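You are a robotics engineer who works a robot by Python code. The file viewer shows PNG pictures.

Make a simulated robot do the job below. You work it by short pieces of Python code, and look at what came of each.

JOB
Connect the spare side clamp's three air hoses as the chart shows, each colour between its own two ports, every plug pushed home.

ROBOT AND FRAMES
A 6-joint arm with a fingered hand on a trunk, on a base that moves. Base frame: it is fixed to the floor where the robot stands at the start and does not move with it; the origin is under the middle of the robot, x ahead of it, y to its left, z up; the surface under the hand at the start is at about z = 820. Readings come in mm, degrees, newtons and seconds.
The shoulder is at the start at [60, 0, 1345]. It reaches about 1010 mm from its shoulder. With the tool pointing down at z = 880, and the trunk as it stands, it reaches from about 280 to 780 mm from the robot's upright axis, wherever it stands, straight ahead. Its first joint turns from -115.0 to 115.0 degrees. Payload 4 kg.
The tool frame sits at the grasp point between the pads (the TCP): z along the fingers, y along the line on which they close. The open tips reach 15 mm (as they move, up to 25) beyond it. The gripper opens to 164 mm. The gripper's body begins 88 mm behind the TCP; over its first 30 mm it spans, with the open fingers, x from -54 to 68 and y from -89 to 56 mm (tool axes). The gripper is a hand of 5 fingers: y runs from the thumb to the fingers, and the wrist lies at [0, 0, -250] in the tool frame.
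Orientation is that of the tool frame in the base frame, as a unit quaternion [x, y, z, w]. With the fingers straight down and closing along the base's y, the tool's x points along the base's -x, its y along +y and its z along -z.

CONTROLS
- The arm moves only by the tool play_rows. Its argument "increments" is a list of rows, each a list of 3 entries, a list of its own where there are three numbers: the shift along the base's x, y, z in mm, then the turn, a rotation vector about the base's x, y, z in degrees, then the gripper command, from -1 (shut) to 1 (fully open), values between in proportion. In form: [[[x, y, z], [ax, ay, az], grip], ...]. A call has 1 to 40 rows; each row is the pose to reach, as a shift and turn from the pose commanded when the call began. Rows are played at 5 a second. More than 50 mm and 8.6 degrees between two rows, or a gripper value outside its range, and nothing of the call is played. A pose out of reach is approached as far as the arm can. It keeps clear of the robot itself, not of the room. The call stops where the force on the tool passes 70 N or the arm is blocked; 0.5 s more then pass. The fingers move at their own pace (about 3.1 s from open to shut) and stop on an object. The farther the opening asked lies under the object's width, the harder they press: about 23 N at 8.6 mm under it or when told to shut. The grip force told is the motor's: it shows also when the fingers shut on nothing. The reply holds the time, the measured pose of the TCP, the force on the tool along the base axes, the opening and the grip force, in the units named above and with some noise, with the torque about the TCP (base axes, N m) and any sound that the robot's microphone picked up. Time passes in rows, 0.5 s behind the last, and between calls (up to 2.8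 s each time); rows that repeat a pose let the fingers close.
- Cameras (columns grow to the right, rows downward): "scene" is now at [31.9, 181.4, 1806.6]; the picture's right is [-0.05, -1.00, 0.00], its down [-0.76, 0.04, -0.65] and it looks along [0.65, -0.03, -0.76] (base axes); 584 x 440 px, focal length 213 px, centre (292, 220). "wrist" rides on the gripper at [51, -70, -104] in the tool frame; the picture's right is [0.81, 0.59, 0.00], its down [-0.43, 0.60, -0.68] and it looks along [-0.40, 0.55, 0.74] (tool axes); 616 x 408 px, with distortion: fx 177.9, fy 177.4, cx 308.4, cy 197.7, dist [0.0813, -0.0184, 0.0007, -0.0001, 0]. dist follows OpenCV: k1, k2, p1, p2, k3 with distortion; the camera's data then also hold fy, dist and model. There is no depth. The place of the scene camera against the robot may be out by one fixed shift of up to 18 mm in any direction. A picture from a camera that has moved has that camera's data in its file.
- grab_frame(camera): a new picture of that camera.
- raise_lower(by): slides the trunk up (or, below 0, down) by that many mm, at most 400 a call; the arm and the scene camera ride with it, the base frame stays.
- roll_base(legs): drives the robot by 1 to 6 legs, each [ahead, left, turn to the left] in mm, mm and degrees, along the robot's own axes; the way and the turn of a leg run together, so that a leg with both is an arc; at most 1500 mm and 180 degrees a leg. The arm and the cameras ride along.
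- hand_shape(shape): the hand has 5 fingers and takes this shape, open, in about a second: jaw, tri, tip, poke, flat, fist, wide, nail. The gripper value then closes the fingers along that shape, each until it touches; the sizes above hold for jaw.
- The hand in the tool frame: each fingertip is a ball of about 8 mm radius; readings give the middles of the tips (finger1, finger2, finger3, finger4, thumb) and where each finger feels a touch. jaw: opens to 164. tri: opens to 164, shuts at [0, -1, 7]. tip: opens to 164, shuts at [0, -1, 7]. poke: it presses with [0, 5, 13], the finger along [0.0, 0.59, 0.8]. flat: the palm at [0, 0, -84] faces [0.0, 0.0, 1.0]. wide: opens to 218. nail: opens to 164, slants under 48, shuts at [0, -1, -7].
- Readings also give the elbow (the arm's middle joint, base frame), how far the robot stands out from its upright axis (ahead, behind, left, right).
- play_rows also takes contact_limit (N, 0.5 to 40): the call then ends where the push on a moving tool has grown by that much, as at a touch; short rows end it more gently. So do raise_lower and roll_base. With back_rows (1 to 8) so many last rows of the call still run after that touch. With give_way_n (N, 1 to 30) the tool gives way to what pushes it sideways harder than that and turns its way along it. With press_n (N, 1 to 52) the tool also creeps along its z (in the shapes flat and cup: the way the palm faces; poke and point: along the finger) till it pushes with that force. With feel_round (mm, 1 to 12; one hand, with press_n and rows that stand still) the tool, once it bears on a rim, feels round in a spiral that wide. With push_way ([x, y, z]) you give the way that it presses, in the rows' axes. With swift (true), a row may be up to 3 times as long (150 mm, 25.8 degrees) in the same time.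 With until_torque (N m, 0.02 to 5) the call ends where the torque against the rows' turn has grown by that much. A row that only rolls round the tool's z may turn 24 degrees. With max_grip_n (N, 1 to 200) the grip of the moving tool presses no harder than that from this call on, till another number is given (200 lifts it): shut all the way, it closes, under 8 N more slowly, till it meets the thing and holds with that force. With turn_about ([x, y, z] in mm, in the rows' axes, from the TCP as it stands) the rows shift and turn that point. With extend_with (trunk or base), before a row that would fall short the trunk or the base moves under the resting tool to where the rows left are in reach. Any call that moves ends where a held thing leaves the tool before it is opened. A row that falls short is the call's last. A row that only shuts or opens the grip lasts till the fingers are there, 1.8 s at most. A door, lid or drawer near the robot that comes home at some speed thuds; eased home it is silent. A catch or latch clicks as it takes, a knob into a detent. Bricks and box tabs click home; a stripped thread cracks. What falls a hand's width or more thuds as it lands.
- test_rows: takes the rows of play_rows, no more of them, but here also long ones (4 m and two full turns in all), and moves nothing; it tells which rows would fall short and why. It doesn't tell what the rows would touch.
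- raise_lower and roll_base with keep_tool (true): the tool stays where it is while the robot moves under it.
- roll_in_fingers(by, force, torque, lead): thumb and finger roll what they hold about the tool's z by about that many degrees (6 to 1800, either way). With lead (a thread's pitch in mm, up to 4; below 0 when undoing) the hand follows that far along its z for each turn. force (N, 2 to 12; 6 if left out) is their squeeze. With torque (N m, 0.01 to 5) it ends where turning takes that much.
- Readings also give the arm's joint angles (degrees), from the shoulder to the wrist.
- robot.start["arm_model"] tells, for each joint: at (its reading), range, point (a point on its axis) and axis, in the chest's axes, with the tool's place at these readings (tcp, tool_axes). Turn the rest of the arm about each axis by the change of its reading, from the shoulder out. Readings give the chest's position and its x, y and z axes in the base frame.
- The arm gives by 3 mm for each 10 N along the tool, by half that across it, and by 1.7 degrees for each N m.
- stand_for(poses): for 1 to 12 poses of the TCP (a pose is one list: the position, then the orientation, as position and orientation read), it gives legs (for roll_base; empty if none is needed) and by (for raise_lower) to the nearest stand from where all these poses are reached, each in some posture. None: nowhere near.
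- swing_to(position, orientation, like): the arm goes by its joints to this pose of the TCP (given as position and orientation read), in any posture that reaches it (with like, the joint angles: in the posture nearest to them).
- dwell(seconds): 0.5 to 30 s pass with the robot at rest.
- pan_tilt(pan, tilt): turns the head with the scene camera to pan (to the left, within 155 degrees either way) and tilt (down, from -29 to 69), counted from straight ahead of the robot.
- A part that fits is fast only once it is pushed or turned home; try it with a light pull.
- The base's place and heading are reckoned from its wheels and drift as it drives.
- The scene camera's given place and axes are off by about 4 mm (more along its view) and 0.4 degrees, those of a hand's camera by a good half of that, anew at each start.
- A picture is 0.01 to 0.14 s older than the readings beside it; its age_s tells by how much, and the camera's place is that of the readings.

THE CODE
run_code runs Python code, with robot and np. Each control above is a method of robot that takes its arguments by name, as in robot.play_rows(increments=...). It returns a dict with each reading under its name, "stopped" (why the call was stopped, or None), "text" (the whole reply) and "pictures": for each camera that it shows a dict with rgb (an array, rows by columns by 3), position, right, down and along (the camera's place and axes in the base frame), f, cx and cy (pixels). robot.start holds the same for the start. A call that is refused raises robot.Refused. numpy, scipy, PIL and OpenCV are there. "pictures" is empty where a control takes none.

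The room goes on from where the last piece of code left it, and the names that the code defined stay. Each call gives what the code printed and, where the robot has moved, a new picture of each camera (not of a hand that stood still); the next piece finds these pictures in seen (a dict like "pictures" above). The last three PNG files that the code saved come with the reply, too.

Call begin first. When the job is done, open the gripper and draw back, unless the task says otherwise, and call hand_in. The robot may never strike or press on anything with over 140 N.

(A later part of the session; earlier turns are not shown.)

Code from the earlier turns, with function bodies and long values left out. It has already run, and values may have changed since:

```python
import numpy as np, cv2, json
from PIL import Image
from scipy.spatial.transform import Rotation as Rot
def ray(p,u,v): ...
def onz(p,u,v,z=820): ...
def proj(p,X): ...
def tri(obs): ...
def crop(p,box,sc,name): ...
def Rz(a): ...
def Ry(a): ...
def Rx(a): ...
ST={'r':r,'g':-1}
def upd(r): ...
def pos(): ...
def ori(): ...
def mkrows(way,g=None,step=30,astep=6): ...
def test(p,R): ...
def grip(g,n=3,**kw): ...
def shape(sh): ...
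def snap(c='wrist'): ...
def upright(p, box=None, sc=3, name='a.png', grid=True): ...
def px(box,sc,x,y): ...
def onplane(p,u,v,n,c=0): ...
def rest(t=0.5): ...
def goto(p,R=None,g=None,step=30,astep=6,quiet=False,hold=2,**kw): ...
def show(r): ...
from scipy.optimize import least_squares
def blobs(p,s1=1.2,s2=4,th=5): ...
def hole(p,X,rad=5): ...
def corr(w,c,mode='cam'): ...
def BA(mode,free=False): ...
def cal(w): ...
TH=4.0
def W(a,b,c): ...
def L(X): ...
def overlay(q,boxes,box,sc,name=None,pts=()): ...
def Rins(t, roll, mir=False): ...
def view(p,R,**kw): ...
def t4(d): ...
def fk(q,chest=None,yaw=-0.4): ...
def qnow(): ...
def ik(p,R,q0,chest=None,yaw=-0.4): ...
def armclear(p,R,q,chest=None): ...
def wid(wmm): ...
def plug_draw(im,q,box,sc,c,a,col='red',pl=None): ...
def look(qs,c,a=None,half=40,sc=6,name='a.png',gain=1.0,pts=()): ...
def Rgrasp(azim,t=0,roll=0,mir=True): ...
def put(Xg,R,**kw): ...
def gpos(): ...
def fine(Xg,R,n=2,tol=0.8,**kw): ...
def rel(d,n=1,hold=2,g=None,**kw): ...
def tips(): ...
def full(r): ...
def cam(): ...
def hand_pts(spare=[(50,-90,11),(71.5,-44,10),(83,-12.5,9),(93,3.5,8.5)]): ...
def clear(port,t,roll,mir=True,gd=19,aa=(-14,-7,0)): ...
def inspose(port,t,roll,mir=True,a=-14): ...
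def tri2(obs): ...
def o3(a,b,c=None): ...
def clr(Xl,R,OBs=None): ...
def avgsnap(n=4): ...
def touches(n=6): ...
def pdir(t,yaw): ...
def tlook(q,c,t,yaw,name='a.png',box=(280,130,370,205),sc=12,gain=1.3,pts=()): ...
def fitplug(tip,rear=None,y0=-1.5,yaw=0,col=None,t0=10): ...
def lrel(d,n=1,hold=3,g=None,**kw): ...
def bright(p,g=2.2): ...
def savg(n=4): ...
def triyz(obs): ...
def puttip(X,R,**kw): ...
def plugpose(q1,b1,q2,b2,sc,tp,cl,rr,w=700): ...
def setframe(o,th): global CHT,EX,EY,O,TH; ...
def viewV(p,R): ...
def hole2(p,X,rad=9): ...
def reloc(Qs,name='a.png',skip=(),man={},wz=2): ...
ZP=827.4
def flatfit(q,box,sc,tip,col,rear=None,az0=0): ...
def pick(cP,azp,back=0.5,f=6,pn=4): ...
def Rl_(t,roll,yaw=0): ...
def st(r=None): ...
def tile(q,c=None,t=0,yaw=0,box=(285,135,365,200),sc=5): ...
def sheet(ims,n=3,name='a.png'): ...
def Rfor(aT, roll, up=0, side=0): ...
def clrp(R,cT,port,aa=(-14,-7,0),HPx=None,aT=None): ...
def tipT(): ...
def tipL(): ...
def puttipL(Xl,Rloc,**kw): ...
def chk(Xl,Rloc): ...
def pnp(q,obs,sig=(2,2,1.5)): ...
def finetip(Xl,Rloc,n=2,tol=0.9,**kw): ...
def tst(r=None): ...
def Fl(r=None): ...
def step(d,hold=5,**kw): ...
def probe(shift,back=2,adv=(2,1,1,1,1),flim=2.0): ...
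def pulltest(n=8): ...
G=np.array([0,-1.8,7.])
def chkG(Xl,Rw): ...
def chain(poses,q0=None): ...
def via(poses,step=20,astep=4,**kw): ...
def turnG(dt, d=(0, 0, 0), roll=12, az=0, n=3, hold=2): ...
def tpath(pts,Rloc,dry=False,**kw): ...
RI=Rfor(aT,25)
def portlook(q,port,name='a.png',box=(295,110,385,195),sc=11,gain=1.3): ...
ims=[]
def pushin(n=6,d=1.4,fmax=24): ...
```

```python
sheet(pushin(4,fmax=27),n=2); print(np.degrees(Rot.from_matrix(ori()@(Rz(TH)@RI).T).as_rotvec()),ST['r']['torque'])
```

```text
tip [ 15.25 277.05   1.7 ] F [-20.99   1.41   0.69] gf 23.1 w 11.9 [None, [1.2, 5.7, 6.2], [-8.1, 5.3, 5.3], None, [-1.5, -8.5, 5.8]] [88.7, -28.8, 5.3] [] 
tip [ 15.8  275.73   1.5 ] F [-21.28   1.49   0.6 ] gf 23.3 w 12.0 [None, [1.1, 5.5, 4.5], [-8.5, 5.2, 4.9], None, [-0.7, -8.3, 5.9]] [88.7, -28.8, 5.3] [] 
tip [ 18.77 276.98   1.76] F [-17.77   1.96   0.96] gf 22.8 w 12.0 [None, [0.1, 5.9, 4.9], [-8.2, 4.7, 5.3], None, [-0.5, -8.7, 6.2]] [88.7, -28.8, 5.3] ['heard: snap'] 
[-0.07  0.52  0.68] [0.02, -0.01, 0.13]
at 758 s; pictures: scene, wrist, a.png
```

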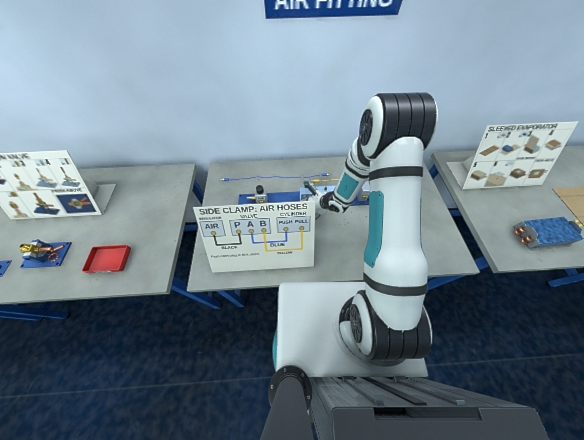

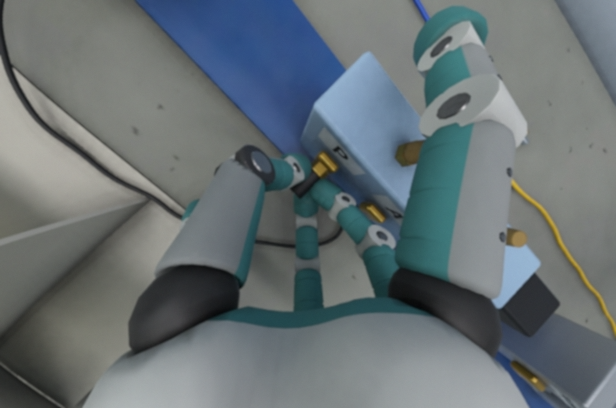

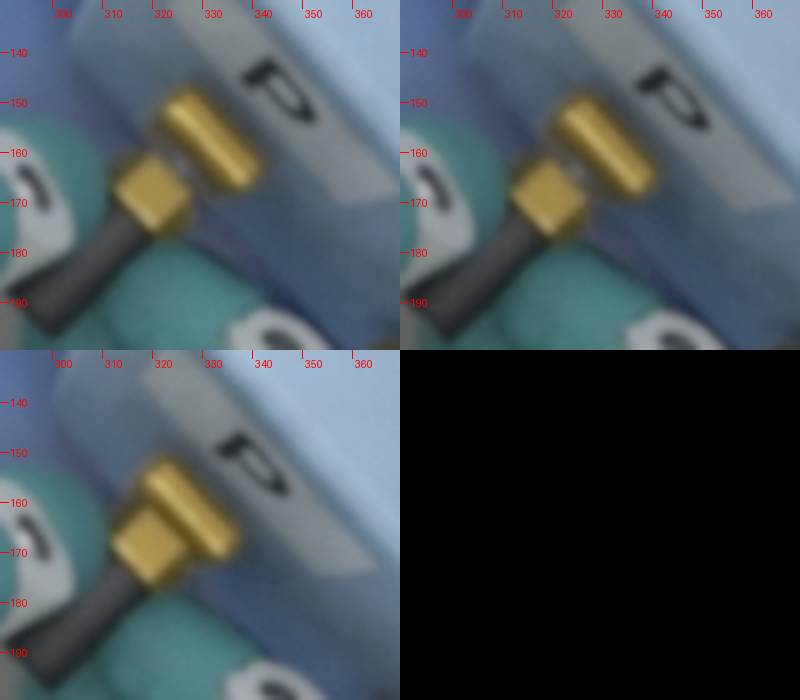

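```python
step([-6,0,0],hold=1)
im=pulltest(10); sheet([im],n=1)
```

```text
tip [ 18.86 276.42   1.45] F [-8.91  0.94 -1.18] gf 23.2 w 11.9 [None, [0.0, 5.8, 5.7], [-7.8, 4.6, 5.1], None, [-0.1, -8.8, 6.4]]
tip [ 18.66 276.33   1.55] F [-7.27  1.17 -1.4 ] gf 23.4 w 11.9 [None, [0.0, 5.2, 5.8], [-8.4, 5.1, 5.0], None, [-0.1, -7.7, 5.7]]
tip [ 18.38 276.26   1.73] F [-3.97  0.58 -1.93] gf 23.3 w 11.9 [None, [1.3, 6.1, 5.8], [-7.7, 6.1, 4.9], None, [0.1, -7.4, 5.8]]
tip [ 18.89 276.     2.23] F [-1.79  0.25 -4.1 ] gf 22.9 w 11.9 [None, [0.4, 7.2, 5.9], [-6.8, 5.7, 5.0], None, [0.7, -7.6, 6.6]]
tip [ 18.59 276.01   2.33] F [ 1.22 -0.03 -4.11] gf 23.1 w 11.9 [None, [1.3, 6.3, 6.1], [-6.7, 6.2, 4.6], None, [0.1, -8.3, 6.3]]
tip [ 16.54 276.64   0.72] F [ 3.95 -0.29 -4.49] gf 23.2 w 11.9 [None, [1.4, 5.3, 6.0], [-6.6, 7.0, 4.9], None, [-0.2, -8.0, 5.6]]
tip [ 16.63 276.6    0.74] F [ 2.87 -0.64 -4.21] gf 22.9 w 11.9 [None, [1.8, 6.3, 6.3], [-7.4, 5.6, 4.9], None, [0.4, -8.0, 5.8]]
at 766 s; pictures: scene, wrist, a.png
```

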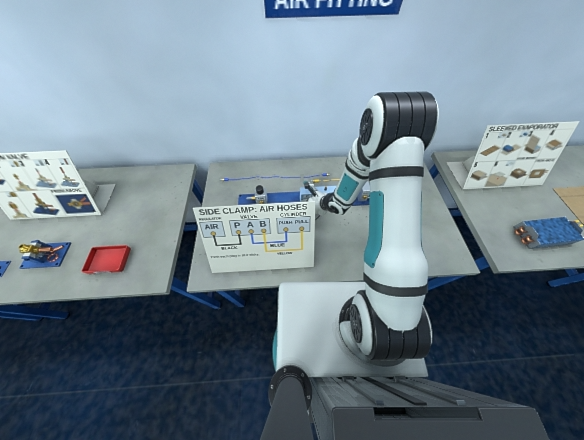

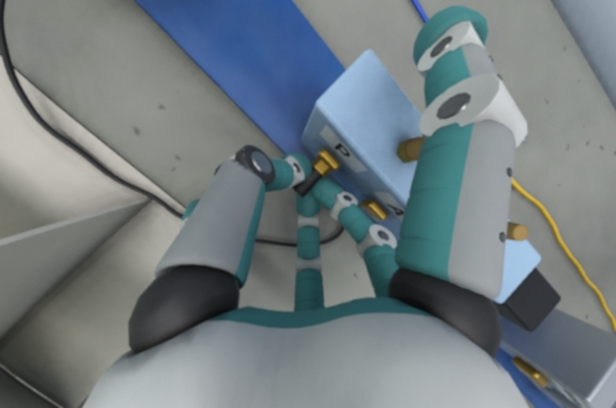

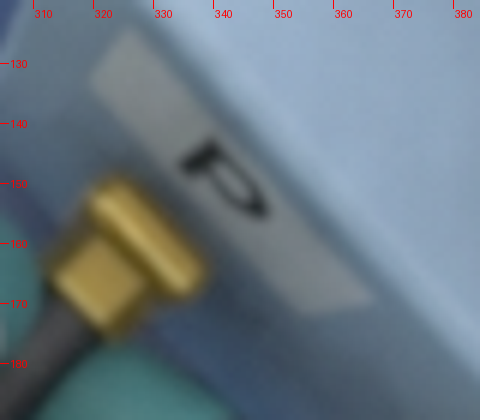

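```python
grip(wid(18),n=5); st()
d=Rz(TH).T@(-ori()[:,2])
lrel(d*8+np.array([-2,0,0]),n=4,g=wid(22),contact_limit=4)
lrel(d*20+np.array([-3,0,5]),n=5,contact_limit=4)
q=avgsnap(); Image.fromarray(q['rgb']).resize((1232,816),Image.BICUBIC).save('w.png')
```

```text
G [-16.38 276.57   0.75] F [-0.29 -0.29 -0.57] w 16.8 gf 0.1 f1 [113.1, -36.4, -10.4] touch None  
G [-22.21 273.4    8.55] F [-0.32 -0.44  0.04] w 20.2 gf 0.2 f1 [113.1, -36.4, -10.4] touch None  
G [-34.85 265.1   30.05] F [-0.32 -0.08 -0.09] w 20.2 gf 0.0 f1 [113.1, -36.4, -10.4] touch None
at 772 s; pictures: scene, wrist, w.png
```

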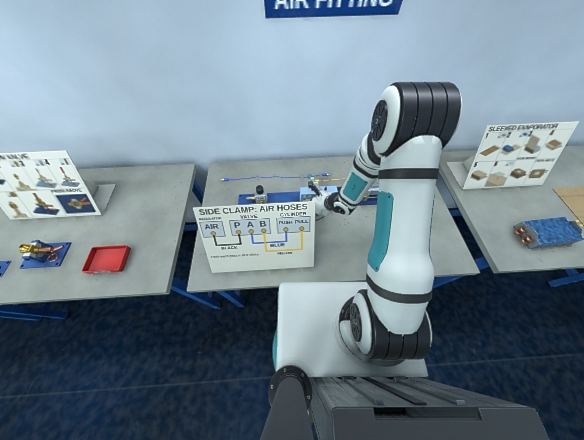

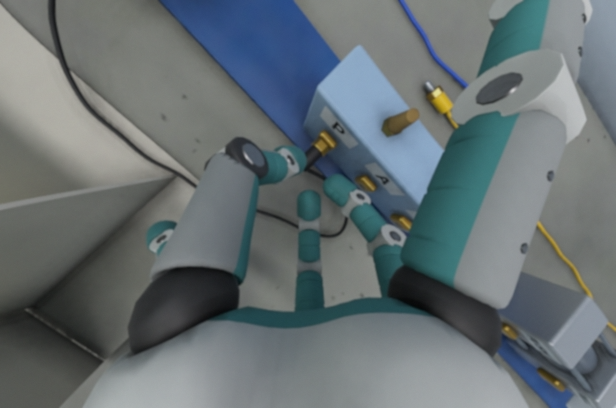

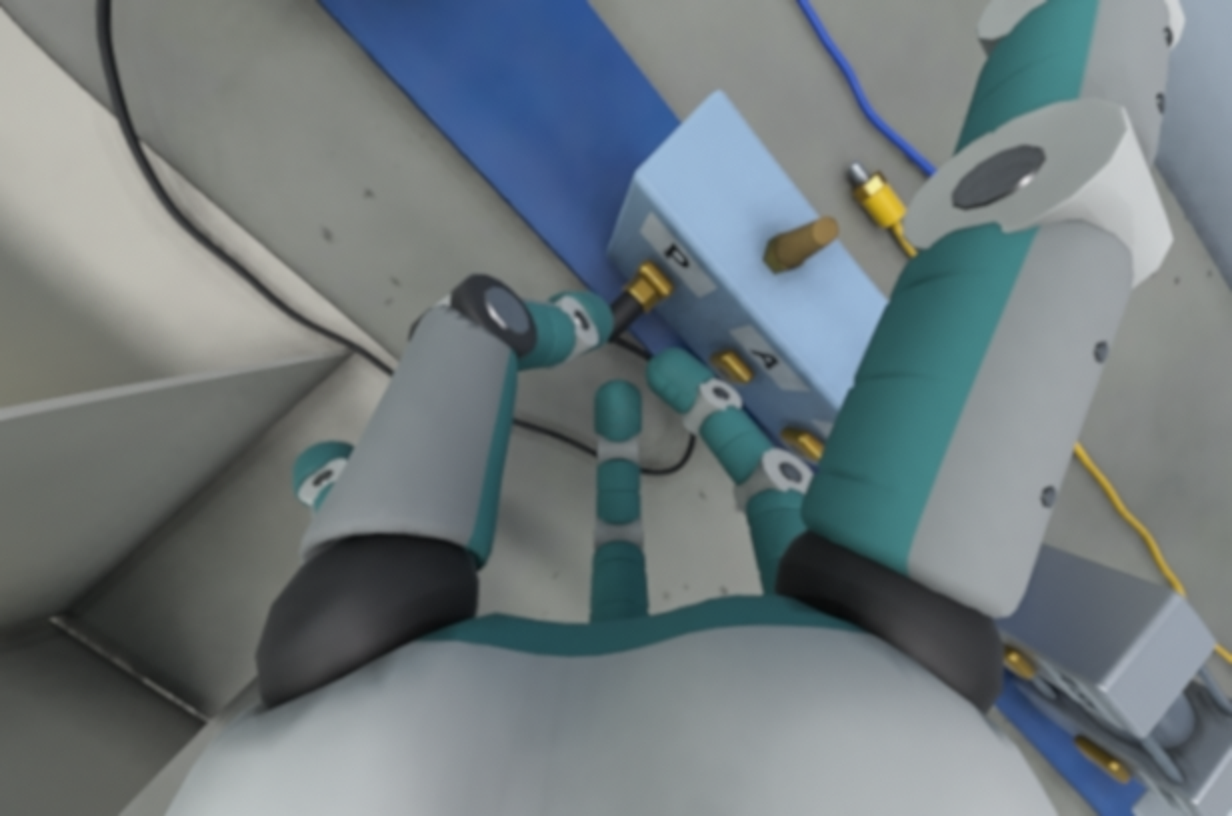

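```python
via([((-35,245,90),Rz(TH)@RI),((-20,220,150),Rl_(12,15)),((0,200,170),Rl_(0,5))])
grip(1,n=3)
rest(2.0); q=avgsnap(); s=savg()
Image.fromarray(q['rgb']).resize((1232,816),Image.BICUBIC).save('w.png')
print(qnow(),ST['r']['chest position'],ST['r']['trunk travel left (down, up)'])
```

```text
G [-36.14 246.82  88.97] F [ 0.04  0.9  -0.3 ] w 20.2 gf 0.1 f1 [113.1, -36.4, -10.4] touch None  
G [-19.79 219.72 150.35] F [-0.  -0.1  0.5] w 20.2 gf 0.0 f1 [113.1, -36.4, -10.4] touch None  
G [  0.8  199.82 169.78] F [-0.31 -0.29  0.7 ] w 20.2 gf 0.0 f1 [113.1, -36.4, -10.4] touch None  
[-1.3 30.9 99.   6.4 50.5 83.7] [72.0, 269.3, 1243.1] [-772.0, 218.0]
at 781 s; pictures: scene, wrist, w.png
```

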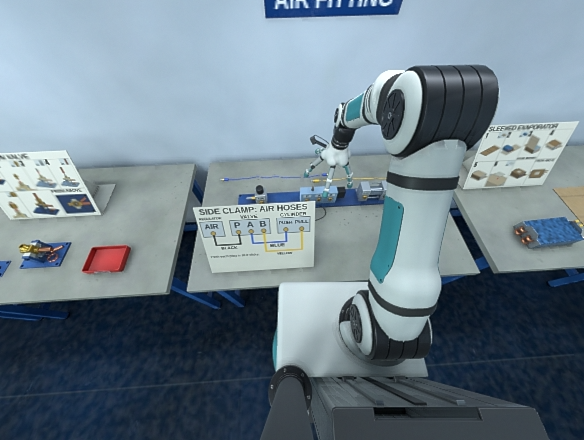

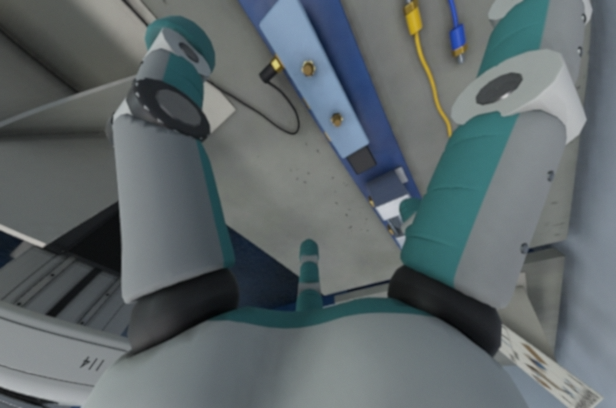

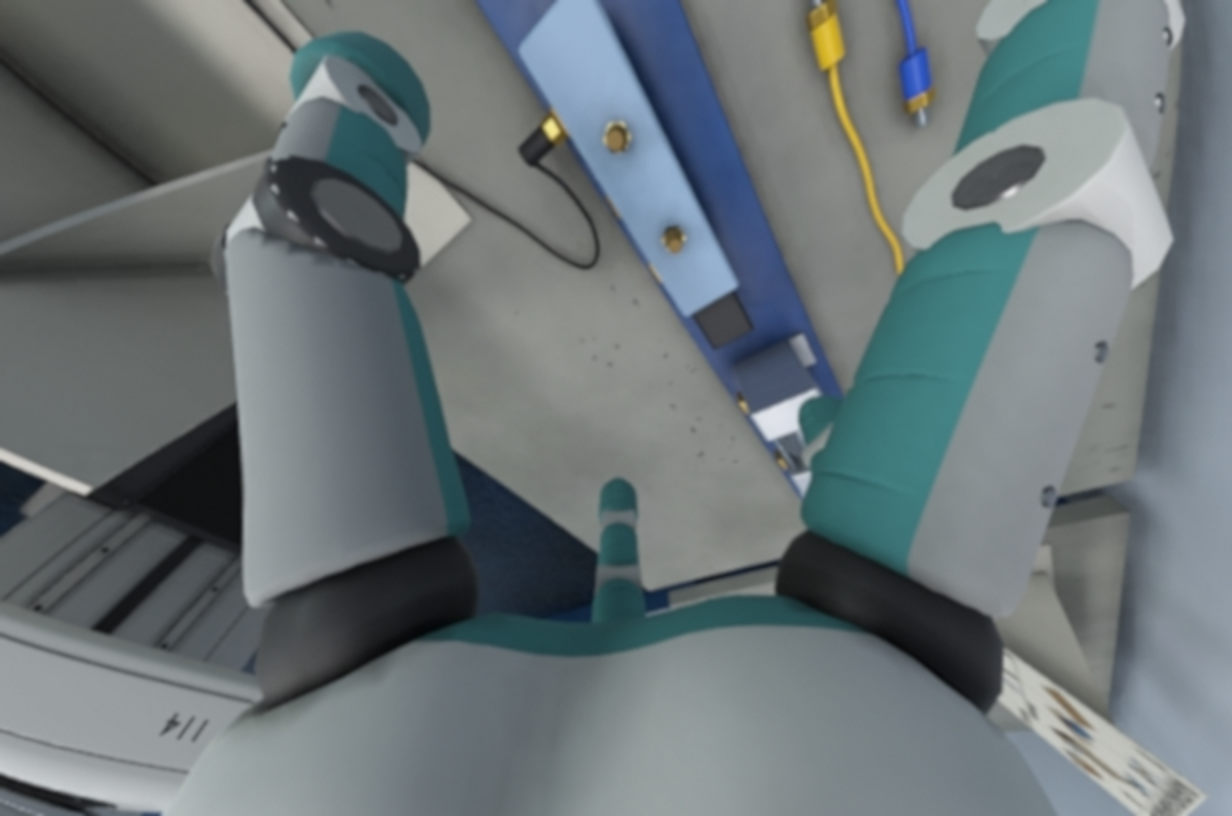

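```python
for n,uv,z in [('blue tip',(460.5,61),ZP),('blue rear',(456.5,25),ZP),('yel rear',(415.5,33),ZP),('edge1',(589,20),820),('edge2',(580,100),820),('edge3',(568,238),820),('black loop',(295,133),822)]:
    print(n,L(onz(q,*uv,z)))
def ikG(Xl,Rw,chest=None,q0=None):
    p=W(*Xl)-Rw@G; qq,e=ik(p,Rw,qnow() if q0 is None else q0,chest,yaw=-1); return round(e,1),qq.round(0)
ch=np.array(ST['r']['chest position'])
for dz in (0,-50,-100):
    print(dz,ikG((165,170,-43),Rgrasp(-88,0),ch+[0,0,dz]),ikG((165,170,40),Rgrasp(-88,0),ch+[0,0,dz]),ikG((135,220,-43),Rgrasp(92,0),ch+[0,0,dz]))
print(ST['r']['stands out'],ST['r']['robot x, y, heading'])
print(robot.start['pictures']['scene']['position'], robot.start['chest position'])
```

```text
blue tip [194.15 130.58 -43.1 ]
blue rear [195.76 172.77 -43.1 ]
yel rear [154.82 195.16 -43.1 ]
edge1 [327.62  83.8  -50.5 ]
edge2 [324.41 -24.73 -50.5 ]
edge3 [ 330.4  -401.62  -50.5 ]
black loop [-51.85 186.18 -48.5 ]
0 (np.float64(16.6), array([  0.,  79.,  45.,   3.,  56., 172.])) (np.float64(17.3), array([  0.,  69.,  51.,   3.,  60., 172.])) (np.float64(0.0), array([-5., 73., 56.,  0., 51.,  2.]))
-50 (np.float64(16.9), array([  0.,  72.,  49.,   3.,  58., 172.])) (np.float64(17.9), array([  0.,  64.,  53.,   3.,  63., 172.])) (np.float64(0.0), array([-5., 67., 59.,  0., 53.,  2.]))
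-100 (np.float64(17.5), array([  0.,  67.,  52.,   3.,  61., 172.])) (np.float64(18.6), array([  0.,  60.,  53.,   3.,  67., 172.])) (np.float64(0.0), array([-5., 62., 62.,  0., 57.,  2.]))
[734.0, 343.0, 308.0, 308.0] [73.3, 268.7, -1.0]
[  31.9  181.4 1806.6] [1.5, 0.2, 1345.0]
at 781 s; pictures: none, as the robot has not moved
```

```python
for sh in ([0,-150,0],[20,-150,0],[20,-150,-50],[20,-200,-50]):
    c=ch+sh
    print(sh,ikG((195,162,-43),Rgrasp(-90,0),c),ikG((195,162,50),Rgrasp(-90,0),c))
    for nm,Xl,Rw,q0 in [('piv0',(39,190.7,72),Rl_(10,12),[0,40,100,20,30,60]),('piv1',(39,190.7,72),Rl_(35,12),[0,40,110,110,20,-20]),('A',(-33,220,0),Rl_(31,25),[0,46,124,131,31,-34]),('PUSH',(-33,0,0),Rl_(31,25),[0,46,124,131,31,-34]),('PULL',(-33,-100,0),Rl_(31,25),[0,46,124,131,31,-34])]:
        print('   ',nm,ikG(Xl,Rw,c,np.array(q0,float)))
```

```text
[0, -150, 0] (np.float64(57.5), array([ -8.,  83.,  36.,  11.,  57., 172.])) (np.float64(59.1), array([ -8.,  73.,  42.,  10.,  61., 172.]))
    piv0 (np.float64(0.0), array([-12.,  43.,  97.,  21.,  30.,  83.]))
    piv1 (np.float64(1.5), array([-15.,  38., 116., 164.,  11., -58.]))
    A (np.float64(0.0), array([-14.,  47., 122., 148.,  29., -38.]))
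    PUSH (np.float64(0.0), array([ 17.,  47., 119., 108.,  33., -27.]))
    PULL (np.float64(0.0), array([ 29.,  50., 111.,  89.,  35., -17.]))
[20, -150, 0] (np.float64(54.4), array([ -8.,  79.,  44.,  12.,  53., 172.])) (np.float64(56.8), array([ -8.,  69.,  50.,  11.,  58., 172.]))
    piv0 (np.float64(0.0), array([-13.,  41., 101.,  22.,  28.,  82.]))
    piv1 (np.float64(4.1), array([-15.,  37., 119., 164.,  13., -58.]))
    A (np.float64(0.0), array([-15.,  46., 126., 151.,  31., -41.]))
    PUSH (np.float64(0.0), array([ 18.,  46., 123., 111.,  34., -31.]))
    PULL (np.float64(0.0), array([ 30.,  49., 115.,  90.,  36., -21.]))
[20, -150, -50] (np.float64(55.4), array([ -8.,  73.,  48.,  11.,  55., 172.])) (np.float64(58.7), array([ -8.,  64.,  51.,  10.,  62., 172.]))
    piv0 (np.float64(0.0), array([-13.,  35., 102.,  19.,  32.,  85.]))
    piv1 (np.float64(0.0), array([-16.,  30., 121., 163.,   8., -56.]))
    A (np.float64(0.0), array([-15.,  37., 129., 146.,  27., -35.]))
    PUSH (np.float64(0.0), array([ 18.,  38., 126., 103.,  32., -22.]))
    PULL (np.float64(0.0), array([ 30.,  41., 118.,  84.,  36., -13.]))
[20, -200, -50] (np.float64(67.0), array([-11.,  74.,  48.,  14.,  54., 172.])) (np.float64(70.9), array([-11.,  65.,  51.,  13.,  60., 172.]))
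    piv0 (np.float64(0.0), array([-18.,  37.,  99.,  17.,  32.,  92.]))
    piv1 (np.float64(8.7), array([-21.,  31., 118., 164.,   5., -53.]))
    A (np.float64(0.0), array([-22.,  38., 126., 155.,  24., -37.]))
    PUSH (np.float64(0.0), array([ 11.,  37., 128., 113.,  31., -26.]))
    PULL (np.float64(0.0), array([ 24.,  40., 122.,  93.,  34., -18.]))
at 781 s; pictures: none, as the robot has not moved
```

```python
grip(wid(28),n=2)
ok=via([((90,170,150),Rl_(0,0,-45)),((190,160,90),Rgrasp(-79,0)),((194,158,5),Rgrasp(-79,0))],step=25,astep=5) if False else None
for Xl,Rw in [((90,170,150),Rl_(0,0,-45)),((190,160,90),Rgrasp(-79,0)),((194,158,5),Rgrasp(-79,0))]: print(chkG(Xl,Rw))
via([((90,170,150),Rl_(0,0,-45)),((190,160,90),Rgrasp(-79,0)),((194,158,5),Rgrasp(-79,0))],step=25,astep=5)
rest(1); q=avgsnap(); print(qnow())
look([q],W(195,161,-43),Rz(-90)[:,0],half=40,sc=10,gain=1.2)
```

```text
(198, np.float64(0.0), array([ -1.,  46.,  77.,   0.,  57., 132.]), array([99., 97., 89., 81., 99., 99.]))
(172, np.float64(0.0), array([ -0.,  72.,  38.,  -0.,  70., 168.]), array([99., 99., 99., 99., 99., 99.]))
(110, np.float64(0.0), array([ -0.,  83.,  29.,  -0.,  68., 168.]), array([50., 48., 48., 50., 48., 99.]))
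G [ 89.04 170.39 150.49] F [-0.78  0.53  0.2 ] w 28.1 gf 0.1 f1 [113.2, -37.1, -10.6] touch None  
G [190.27 159.53  88.21] F [-0.69  0.33  0.  ] w 28.1 gf 0.0 f1 [113.2, -37.1, -10.6] touch None  
G [194.76 157.65   7.9 ] F [0.52 0.48 0.1 ] w 28.1 gf 0.2 f1 [113.2, -37.1, -10.6] touch None  
[ -0.4  81.   32.2   0.   66.7 168.3]
box (272, 103)
at 792 s; pictures: scene, wrist, a.png
```

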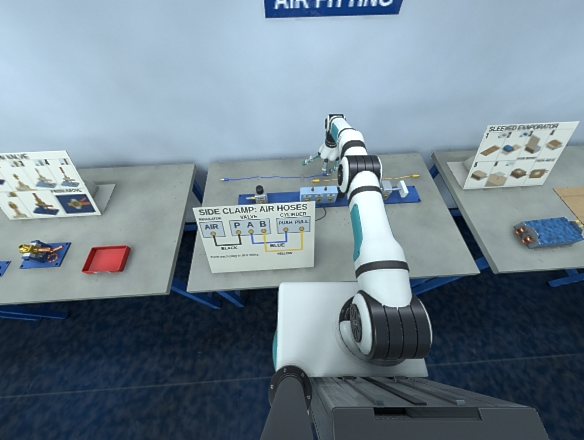

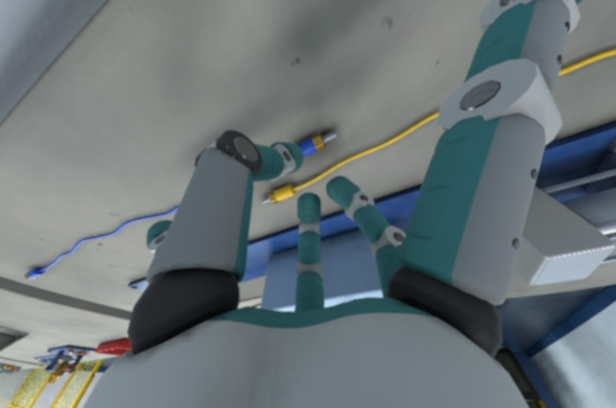

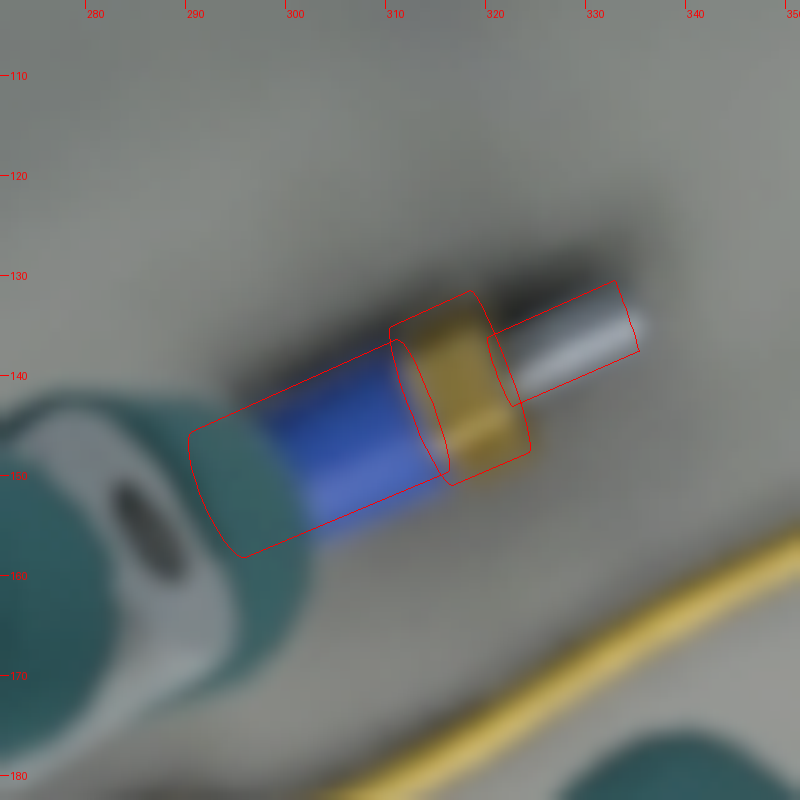

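```python
def flatpx(q,T,C,Rr=None):
    def f(x):
        c=np.array([x[0],x[1],ZP]);a=Rz(x[2])[:,0]
        r=list(proj(q,c+31*a)[0]-T)+list(proj(q,c+15*a)[0]-C)
        if Rr is not None: r+=list(proj(q,c-11*a)[0]-Rr)
        return r
    t0=onz(q,*T,ZP);c0=onz(q,*C,ZP);az0=np.degrees(np.arctan2(*(t0-c0)[[1,0]]))
    o=least_squares(f,[c0[0],c0[1],az0]); c=np.array([o.x[0],o.x[1],ZP]); print('c',c,L(c),'az',o.x[2].round(1),'res',o.fun); return c,o.x[2]
cP,azp=flatpx(q,(335.2,134.6),(318,142.2))
fine([cP[0],cP[1],845],Rgrasp(-81,0)); q=avgsnap(); print(qnow())
look([q],cP,Rz(azp)[:,0],half=40,sc=10,gain=1.2,pts=[[*gpos()[:2],ZP]])
```

```text
c [876.78 260.16 827.4 ] [194.08 160.4  -43.1 ] az -89.8 res [-0.59  0.22  0.61 -0.27]
fine err [ 0.26 -0.3  -0.51] ang [-0.19  0.31  0.08]
[ -0.7  87.   25.7  -0.1  67.5 170.5]
box (277, 121)
at 794 s; pictures: scene, wrist, a.png
```

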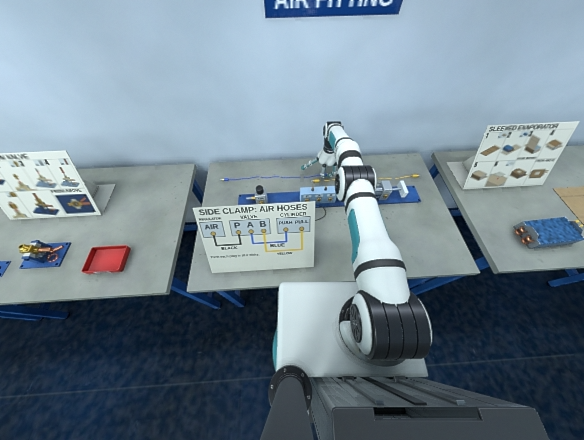

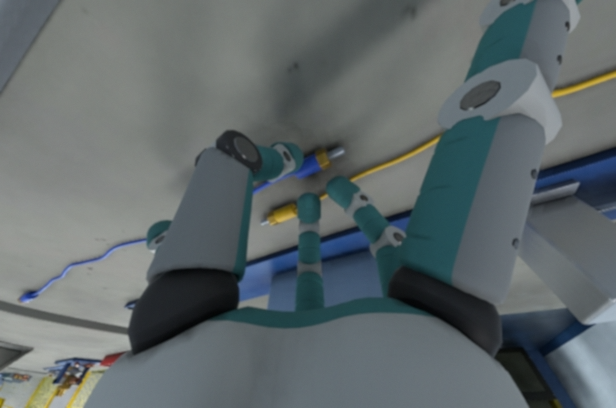

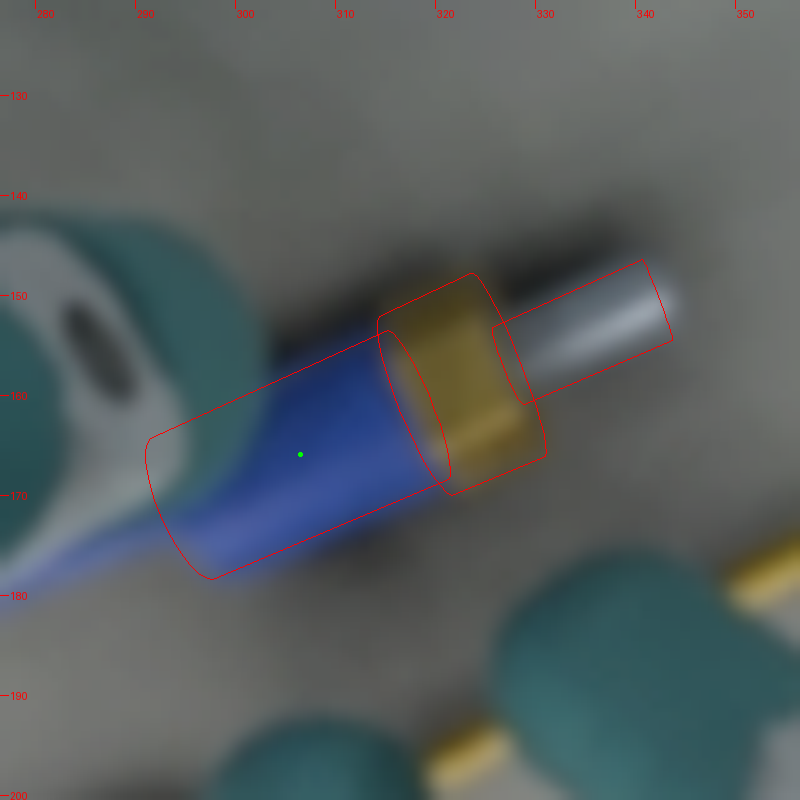

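```python
pick(cP+Rz(azp)[:,0]*0.5,-81)
q=avgsnap(); tlook(q,(0.8,-1.5,8.7),0,0)
```

```text
fine err [-0.32  0.2   0.1 ] ang [-0.16 -0.01 -0.4 ]
t 799.7 pos [875.4, 261.6, 835.0] F [-0.8, 0.2, 0.7] T [-0.05, 0.01, -0.01] w 28.2 gf 0.1 q [-0.8, 89.5, 0.0, 23.1, -0.2, 67.2, 171.1] STOP stopped in row 10: the force on the tool changed by as much as was asked; the commanded pose now lies on the row's line, as far along as the tool got
   >> touch: [-, [11.2, 16.5, 15.6], -, -, -]
   >> stopped in row 10: the force on the tool changed by as much as was asked; the commanded pose now lies on the row's line, as far along as the tool got
[0.48 1.7  0.6 ] [[113.2, -37.1, -10.6], [12.4, 18.7, 7.3], [-12.8, 17.0, 6.4], [-112.1, -37.5, -10.5], [-0.2, -22.1, 6.1]]
time: 802.6 | position: [875.9, 261.6, 835.1] | mean force: [0.68, 0.31, 3.77] | torque: [-0.01, -0.01, 0.01] | gripper_width: 10.5 | finger_force: 6.2 | fingertips: [[98.8, -31.7, 0.7], [7.4, 11.7, 7.3], [-7.1, 11.0, 6.8], [-88.2, -29.5, 5.1], [-0.6, -14.2, 7.6]] | touch: [-, [6.6, 3.8, 8.0], [-7.1, 5.4, 7.5], -, [0.8, -8.9, 8.4]] | joint angles: [-0.8, 89.4, 0.0, 23.4, -0.2, 66.8, 171.1]
t 803.9 pos [874.9, 261.0, 849.9] F [-0.04, 0.79, 0.04] T [0.02, -0.01, -0.01] w 11.4 gf 5.8 q [-0.8, 86.0, 0.0, 27.6, -0.2, 66.1, 171.1] STOP None
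   >> touch: [-, [6.9, 4.5, 7.2], [-5.5, 4.7, 7.1], -, [-0.6, -8.8, 7.4]]
time: 803.9 | position: [874.9, 261.0, 849.9] | mean force: [-0.04, 0.79, 0.04] | torque: [0.02, -0.01, -0.01] | gripper_width: 11.4 | finger_force: 5.8 | fingertips: [[98.8, -31.7, 0.7], [7.1, 10.0, 6.1], [-7.1, 10.5, 6.1], [-88.2, -29.5, 5.1], [-0.6, -14.2, 7.6]] | touch: [-, [6.9, 4.5, 7.2], [-5.5, 4.7, 7.1], -, [-0.6, -8.8, 7.4]] | joint angles: [-0.8, 86.0, 0.0, 27.6, -0.2, 66.1, 171.1]
at 804 s; pictures: scene, wrist, a.png
```

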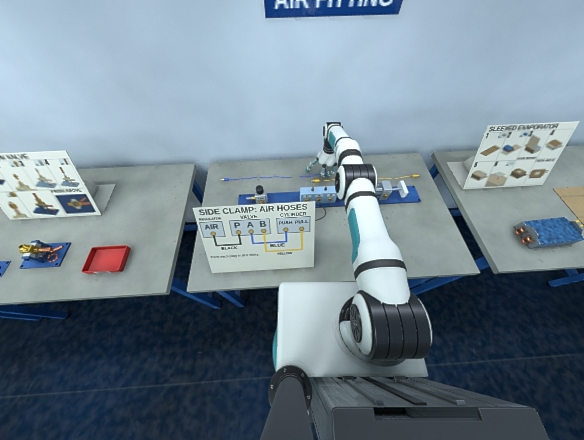

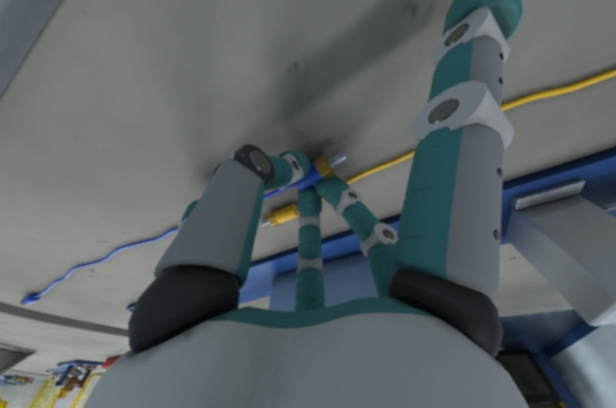

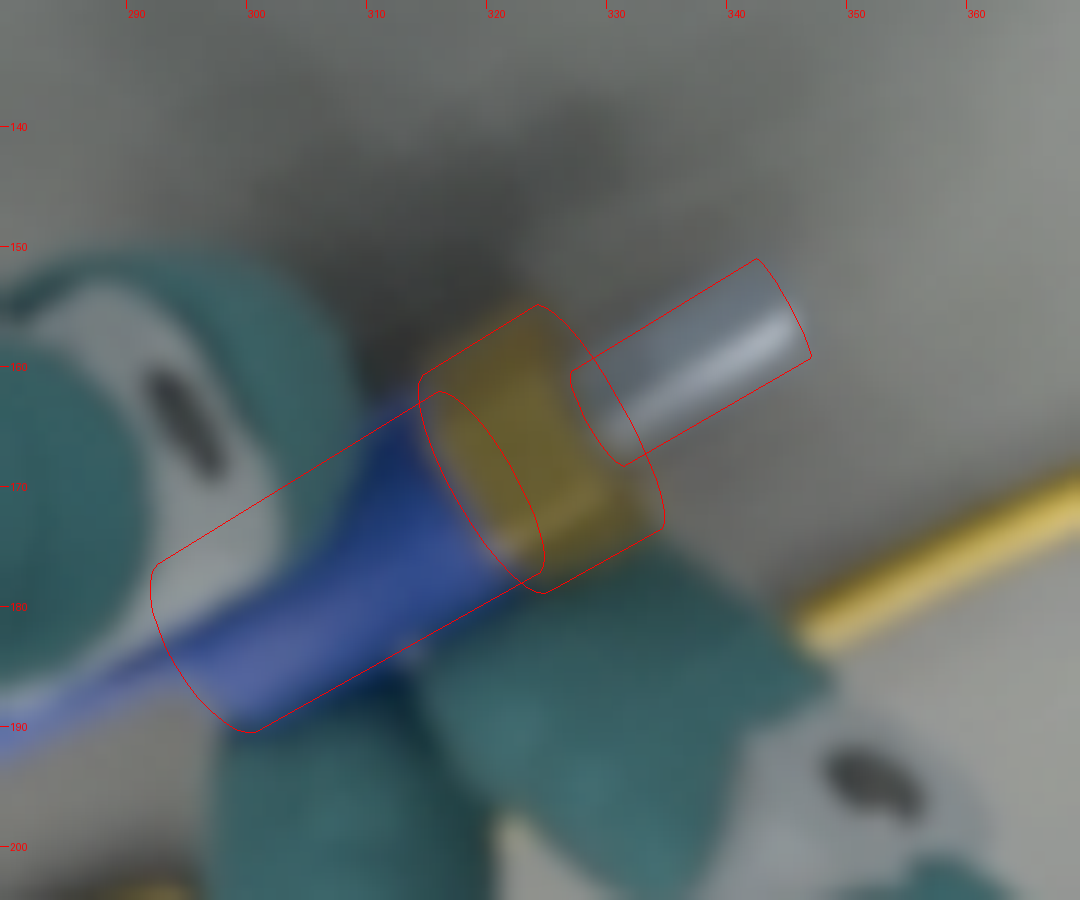

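```python
cT=np.array([0.6,-1.8,8.0]); aT=pdir(0,0)
grip(-1,n=4,max_grip_n=6); st()
P1=[((180,165,40),Rgrasp(-80,0)),((140,175,110),Rgrasp(-75,0)),((80,185,110),Rl_(0,6,-35)),((39,190.7,92),Rl_(8,12))]
chain(P1)
via(P1)
rest(0.8); q=avgsnap(); tlook(q,cT,0,0); print(qnow())
```

```text
G [194.03 161.49 -27.7 ] F [-0.22  0.33 -0.22] w 11.6 gf 5.5 f1 [98.8, -31.7, 0.7] touch [None, [7.4, 4.6, 7.1], [-6.7, 5.1, 7.1], None, [-0.2, -8.9, 7.7]]  
[180 165  40] 156 0.0 [ -1.  73.  44.  -0.  64. 170.] [85. 84. 84. 85. 84. 99.]
[140 175 110] 216 0.0 [ -1.  57.  63.   0.  60. 165.] [99. 96. 88. 99. 99. 99.]
[ 80 185 110] 183 0.0 [  0.  45.  85.   7.  47. 117.] [99. 56. 46. 44. 61. 99.]
[ 39. 191.  92.] 144 0.0 [ 3. 40. 98. 22. 37. 68.] [90. 23. 19. 67. 24. 99.]
G [178.75 164.59  40.61] F [-0.37  0.72 -0.9 ] w 10.8 gf 5.8 f1 [98.8, -31.7, 0.7] touch [None, [7.9, 5.1, 8.1], [-6.7, 3.9, 7.3], None, [-0.4, -9.4, 8.4]]  
G [138.21 176.02 109.4 ] F [ 0.19 -0.21  0.2 ] w 10.7 gf 6.0 f1 [98.8, -31.7, 0.7] touch [None, [7.8, 4.3, 7.8], [-7.9, 4.3, 7.7], None, [0.6, -8.8, 8.4]]  
G [ 82.2  183.91 108.92] F [ 1.1  -0.14  0.3 ] w 10.4 gf 6.4 f1 [98.8, -31.7, 0.7] touch [None, [8.4, 4.0, 7.3], [-7.8, 3.7, 8.4], None, [-0.6, -8.8, 8.5]]  
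G [ 39.72 190.63  93.5 ] F [ 0.1  0.1 -0.8] w 10.7 gf 5.6 f1 [98.8, -31.7, 0.7] touch [None, [8.6, 4.5, 7.6], [-7.9, 3.8, 7.1], None, [0.2, -9.3, 8.2]]  
[ 2.9 40.1 98.  21.7 37.2 67.6]
at 814 s; pictures: scene, wrist, a.png
```

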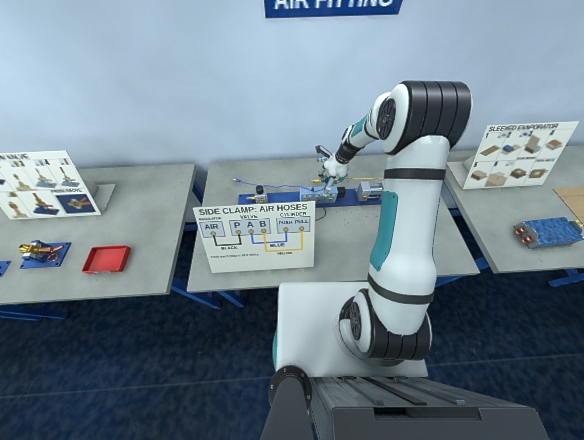

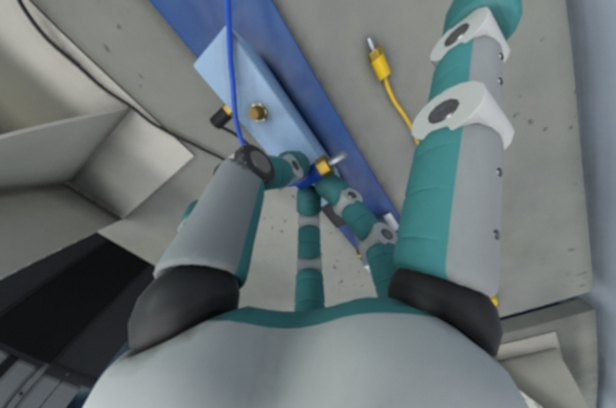

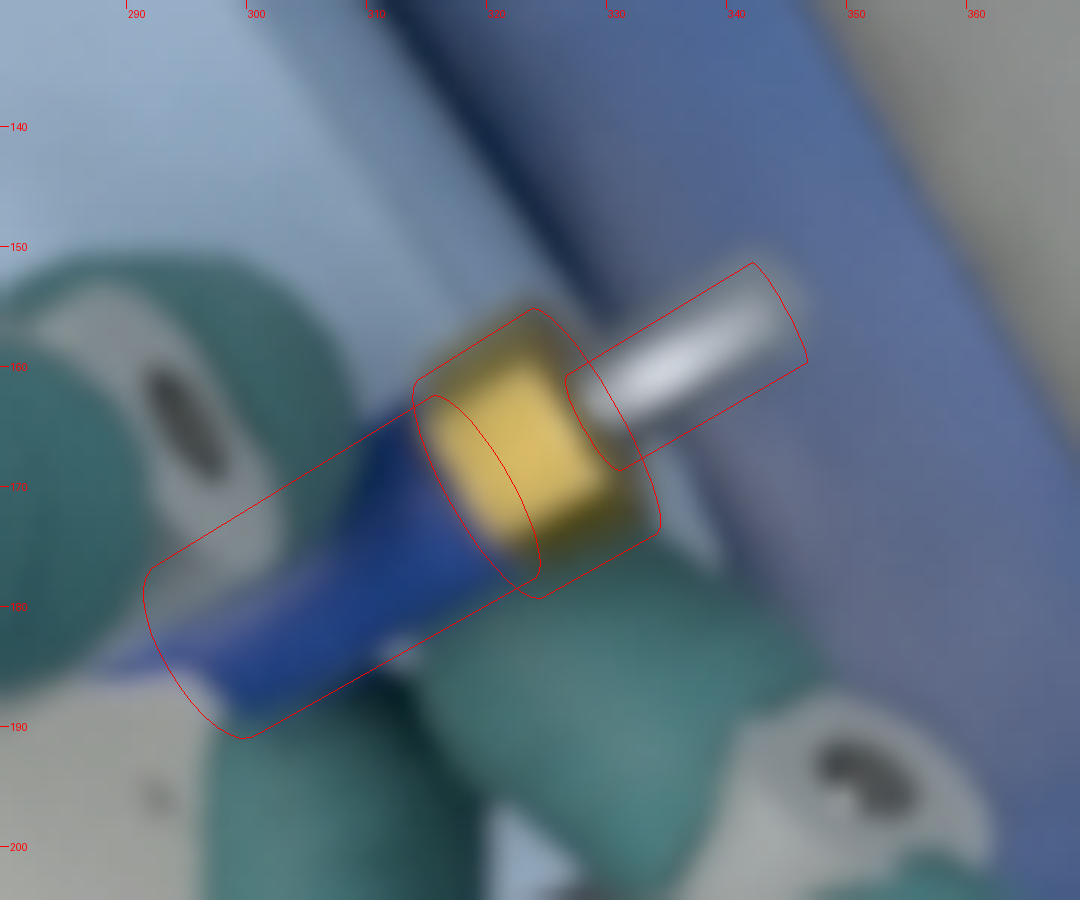

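```python
fine(W(38.5,190.7,78),Rl_(10,12))
r=lrel([0,0,-8],n=8,hold=1,contact_limit=1.5); rest(0.6); st()
ims=[tile(snap(),cT,0,0)]
for f in (4,3):
    grip(-1,n=4,max_grip_n=f)
rest(0.5); st(); ims.append(tile(snap(),cT,0,0))
for dt,d in [(4,(0,0,-1.3)),(4,(0,0,-1.0))]:
    turnG(dt,d); ims.append(tile(snap(),cT,10,0))
sheet(ims,n=2)
```

```text
fine err [-0.32 -0.05  0.63] ang [-0.09 -0.04 -0.07]
G [ 40.34 189.59  74.03] F [-0.15  1.31  2.5 ] w 11.1 gf 6.4 f1 [98.8, -31.7, 0.7] touch [None, [8.6, 3.3, 7.6], [-7.8, 4.4, 7.1], None, [0.2, -9.2, 8.0]] STOP stopped in row 6: the force on the tool changed by as much as was asked; the commanded pose now lies on the row's line, as far along as the tool got
G [ 39.47 190.41  73.03] F [0.16 0.18 0.58] w 11.1 gf 5.7 f1 [98.8, -31.7, 0.7] touch [None, [8.0, 3.9, 6.5], [-8.4, 3.6, 8.0], None, [1.1, -8.2, 8.1]]  
G [ 39.66 190.22  72.63] F [ 0.58 -0.12  1.72] w 10.9 gf 3.3 f1 [101.1, -32.7, -0.9] touch [None, [6.6, 4.8, 7.8], [-6.8, 5.0, 6.8], None, [0.1, -8.8, 7.8]]  
G [ 39.39 189.04  72.94] F [0.18 0.82 2.99] w 11.2 gf 3.1 f1 [100.7, -33.1, -1.0] touch [None, [7.3, 3.9, 8.4], [-6.9, 5.1, 7.3], None, [0.0, -9.0, 8.2]]  
G [ 39.54 190.18  71.26] F [0.51 1.14 4.32] w 11.2 gf 3.2 f1 [100.7, -33.1, -1.0] touch [None, [6.5, 4.3, 8.8], [-6.9, 5.0, 6.0], None, [-0.2, -9.0, 7.2]]
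at 826 s; pictures: scene, wrist, a.png
```

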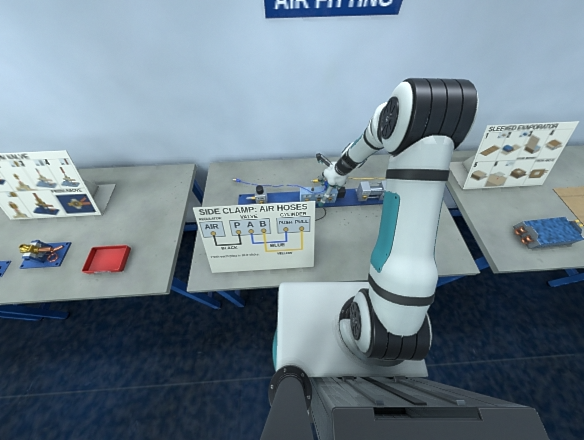

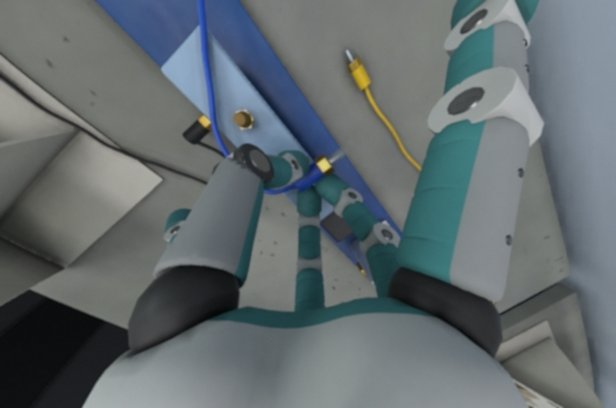

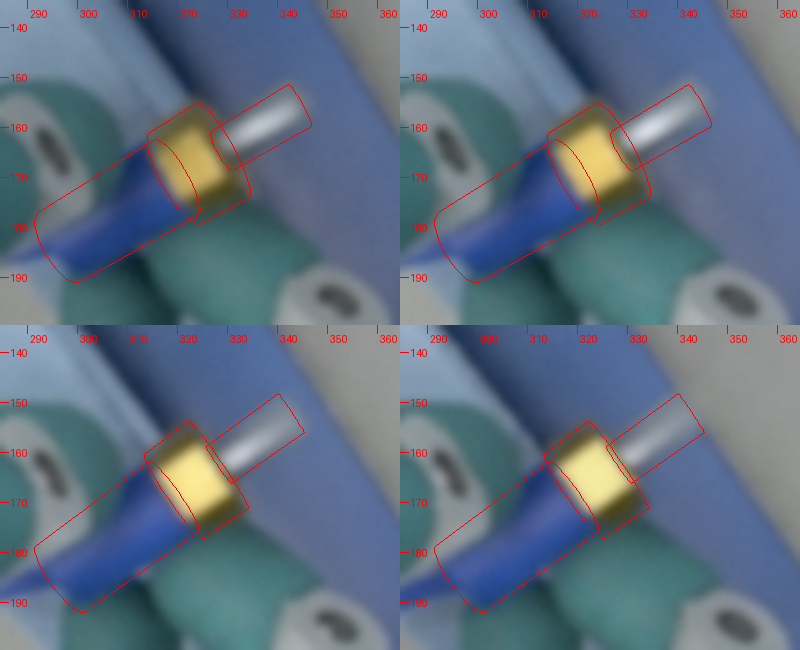

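```python
ims=[]
for dt,d in [(6,(0,0,-0.5)),(6,(0,0,-0.5))]:
    turnG(dt,d); ims.append(tile(snap(),(1.3,-1.5,7.5),25,0,sc=7))
sheet(ims,n=2); print(qnow())
```

```text
G [ 39.83 190.81  70.55] F [0.64 0.91 3.47] w 11.3 gf 3.0 f1 [100.7, -33.1, -1.0] touch [None, [7.0, 5.4, 8.0], [-7.2, 4.9, 5.3], None, [0.4, -9.0, 7.3]]  
G [ 38.07 189.88  71.36] F [ 0.82 -0.    3.71] w 11.3 gf 3.3 f1 [100.7, -33.1, -1.0] touch [None, [7.2, 3.7, 7.9], [-7.1, 4.9, 5.3], None, [-0.1, -9.4, 6.3]]  
[  3.2  36.9 116.1 101.   13.9 -10.9]
at 829 s; pictures: scene, wrist, a.png
```

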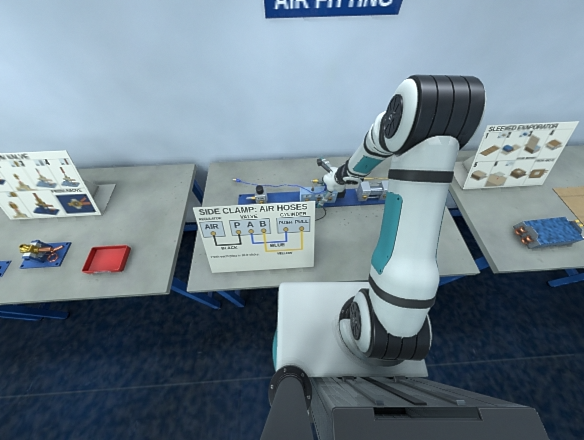

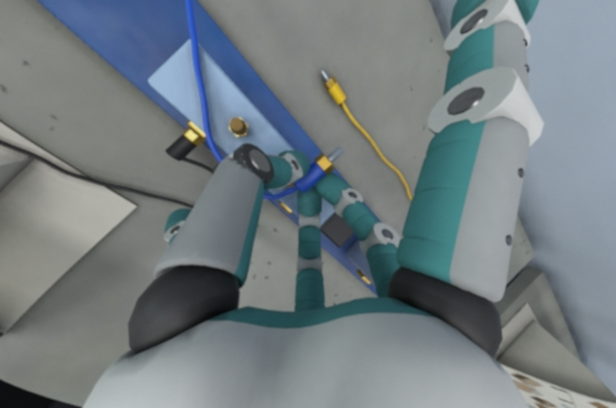

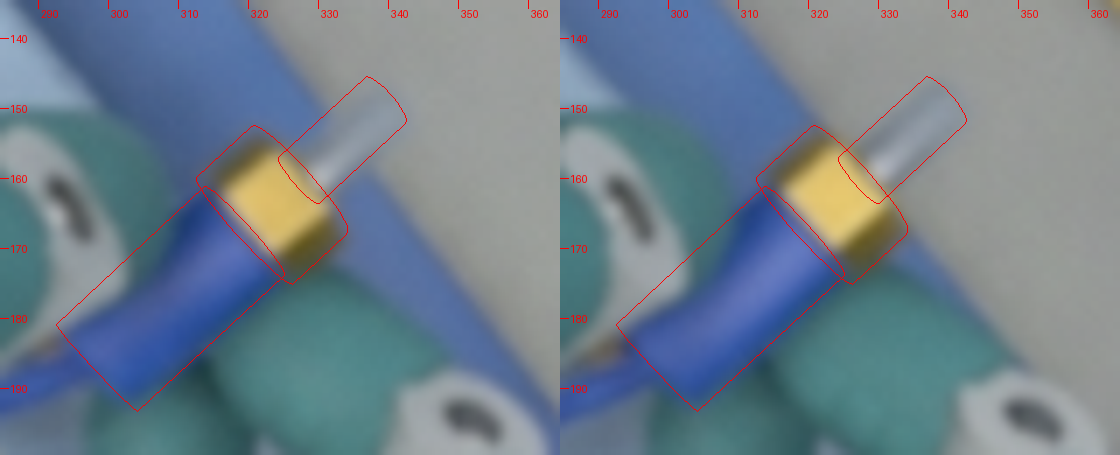

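```python
turnG(5,(0,0,-0.8))
q=avgsnap(); tlook(q,(1.3,-1.5,7.5),30,0)
```

```text
G [ 38.11 191.15  69.58] F [0.44 0.8  3.14] w 11.3 gf 2.9 f1 [100.7, -33.1, -1.0] touch [None, [6.7, 4.3, 8.5], [-6.9, 4.0, 6.8], None, [-0.2, -8.8, 7.3]]
at 831 s; pictures: scene, wrist, a.png
```

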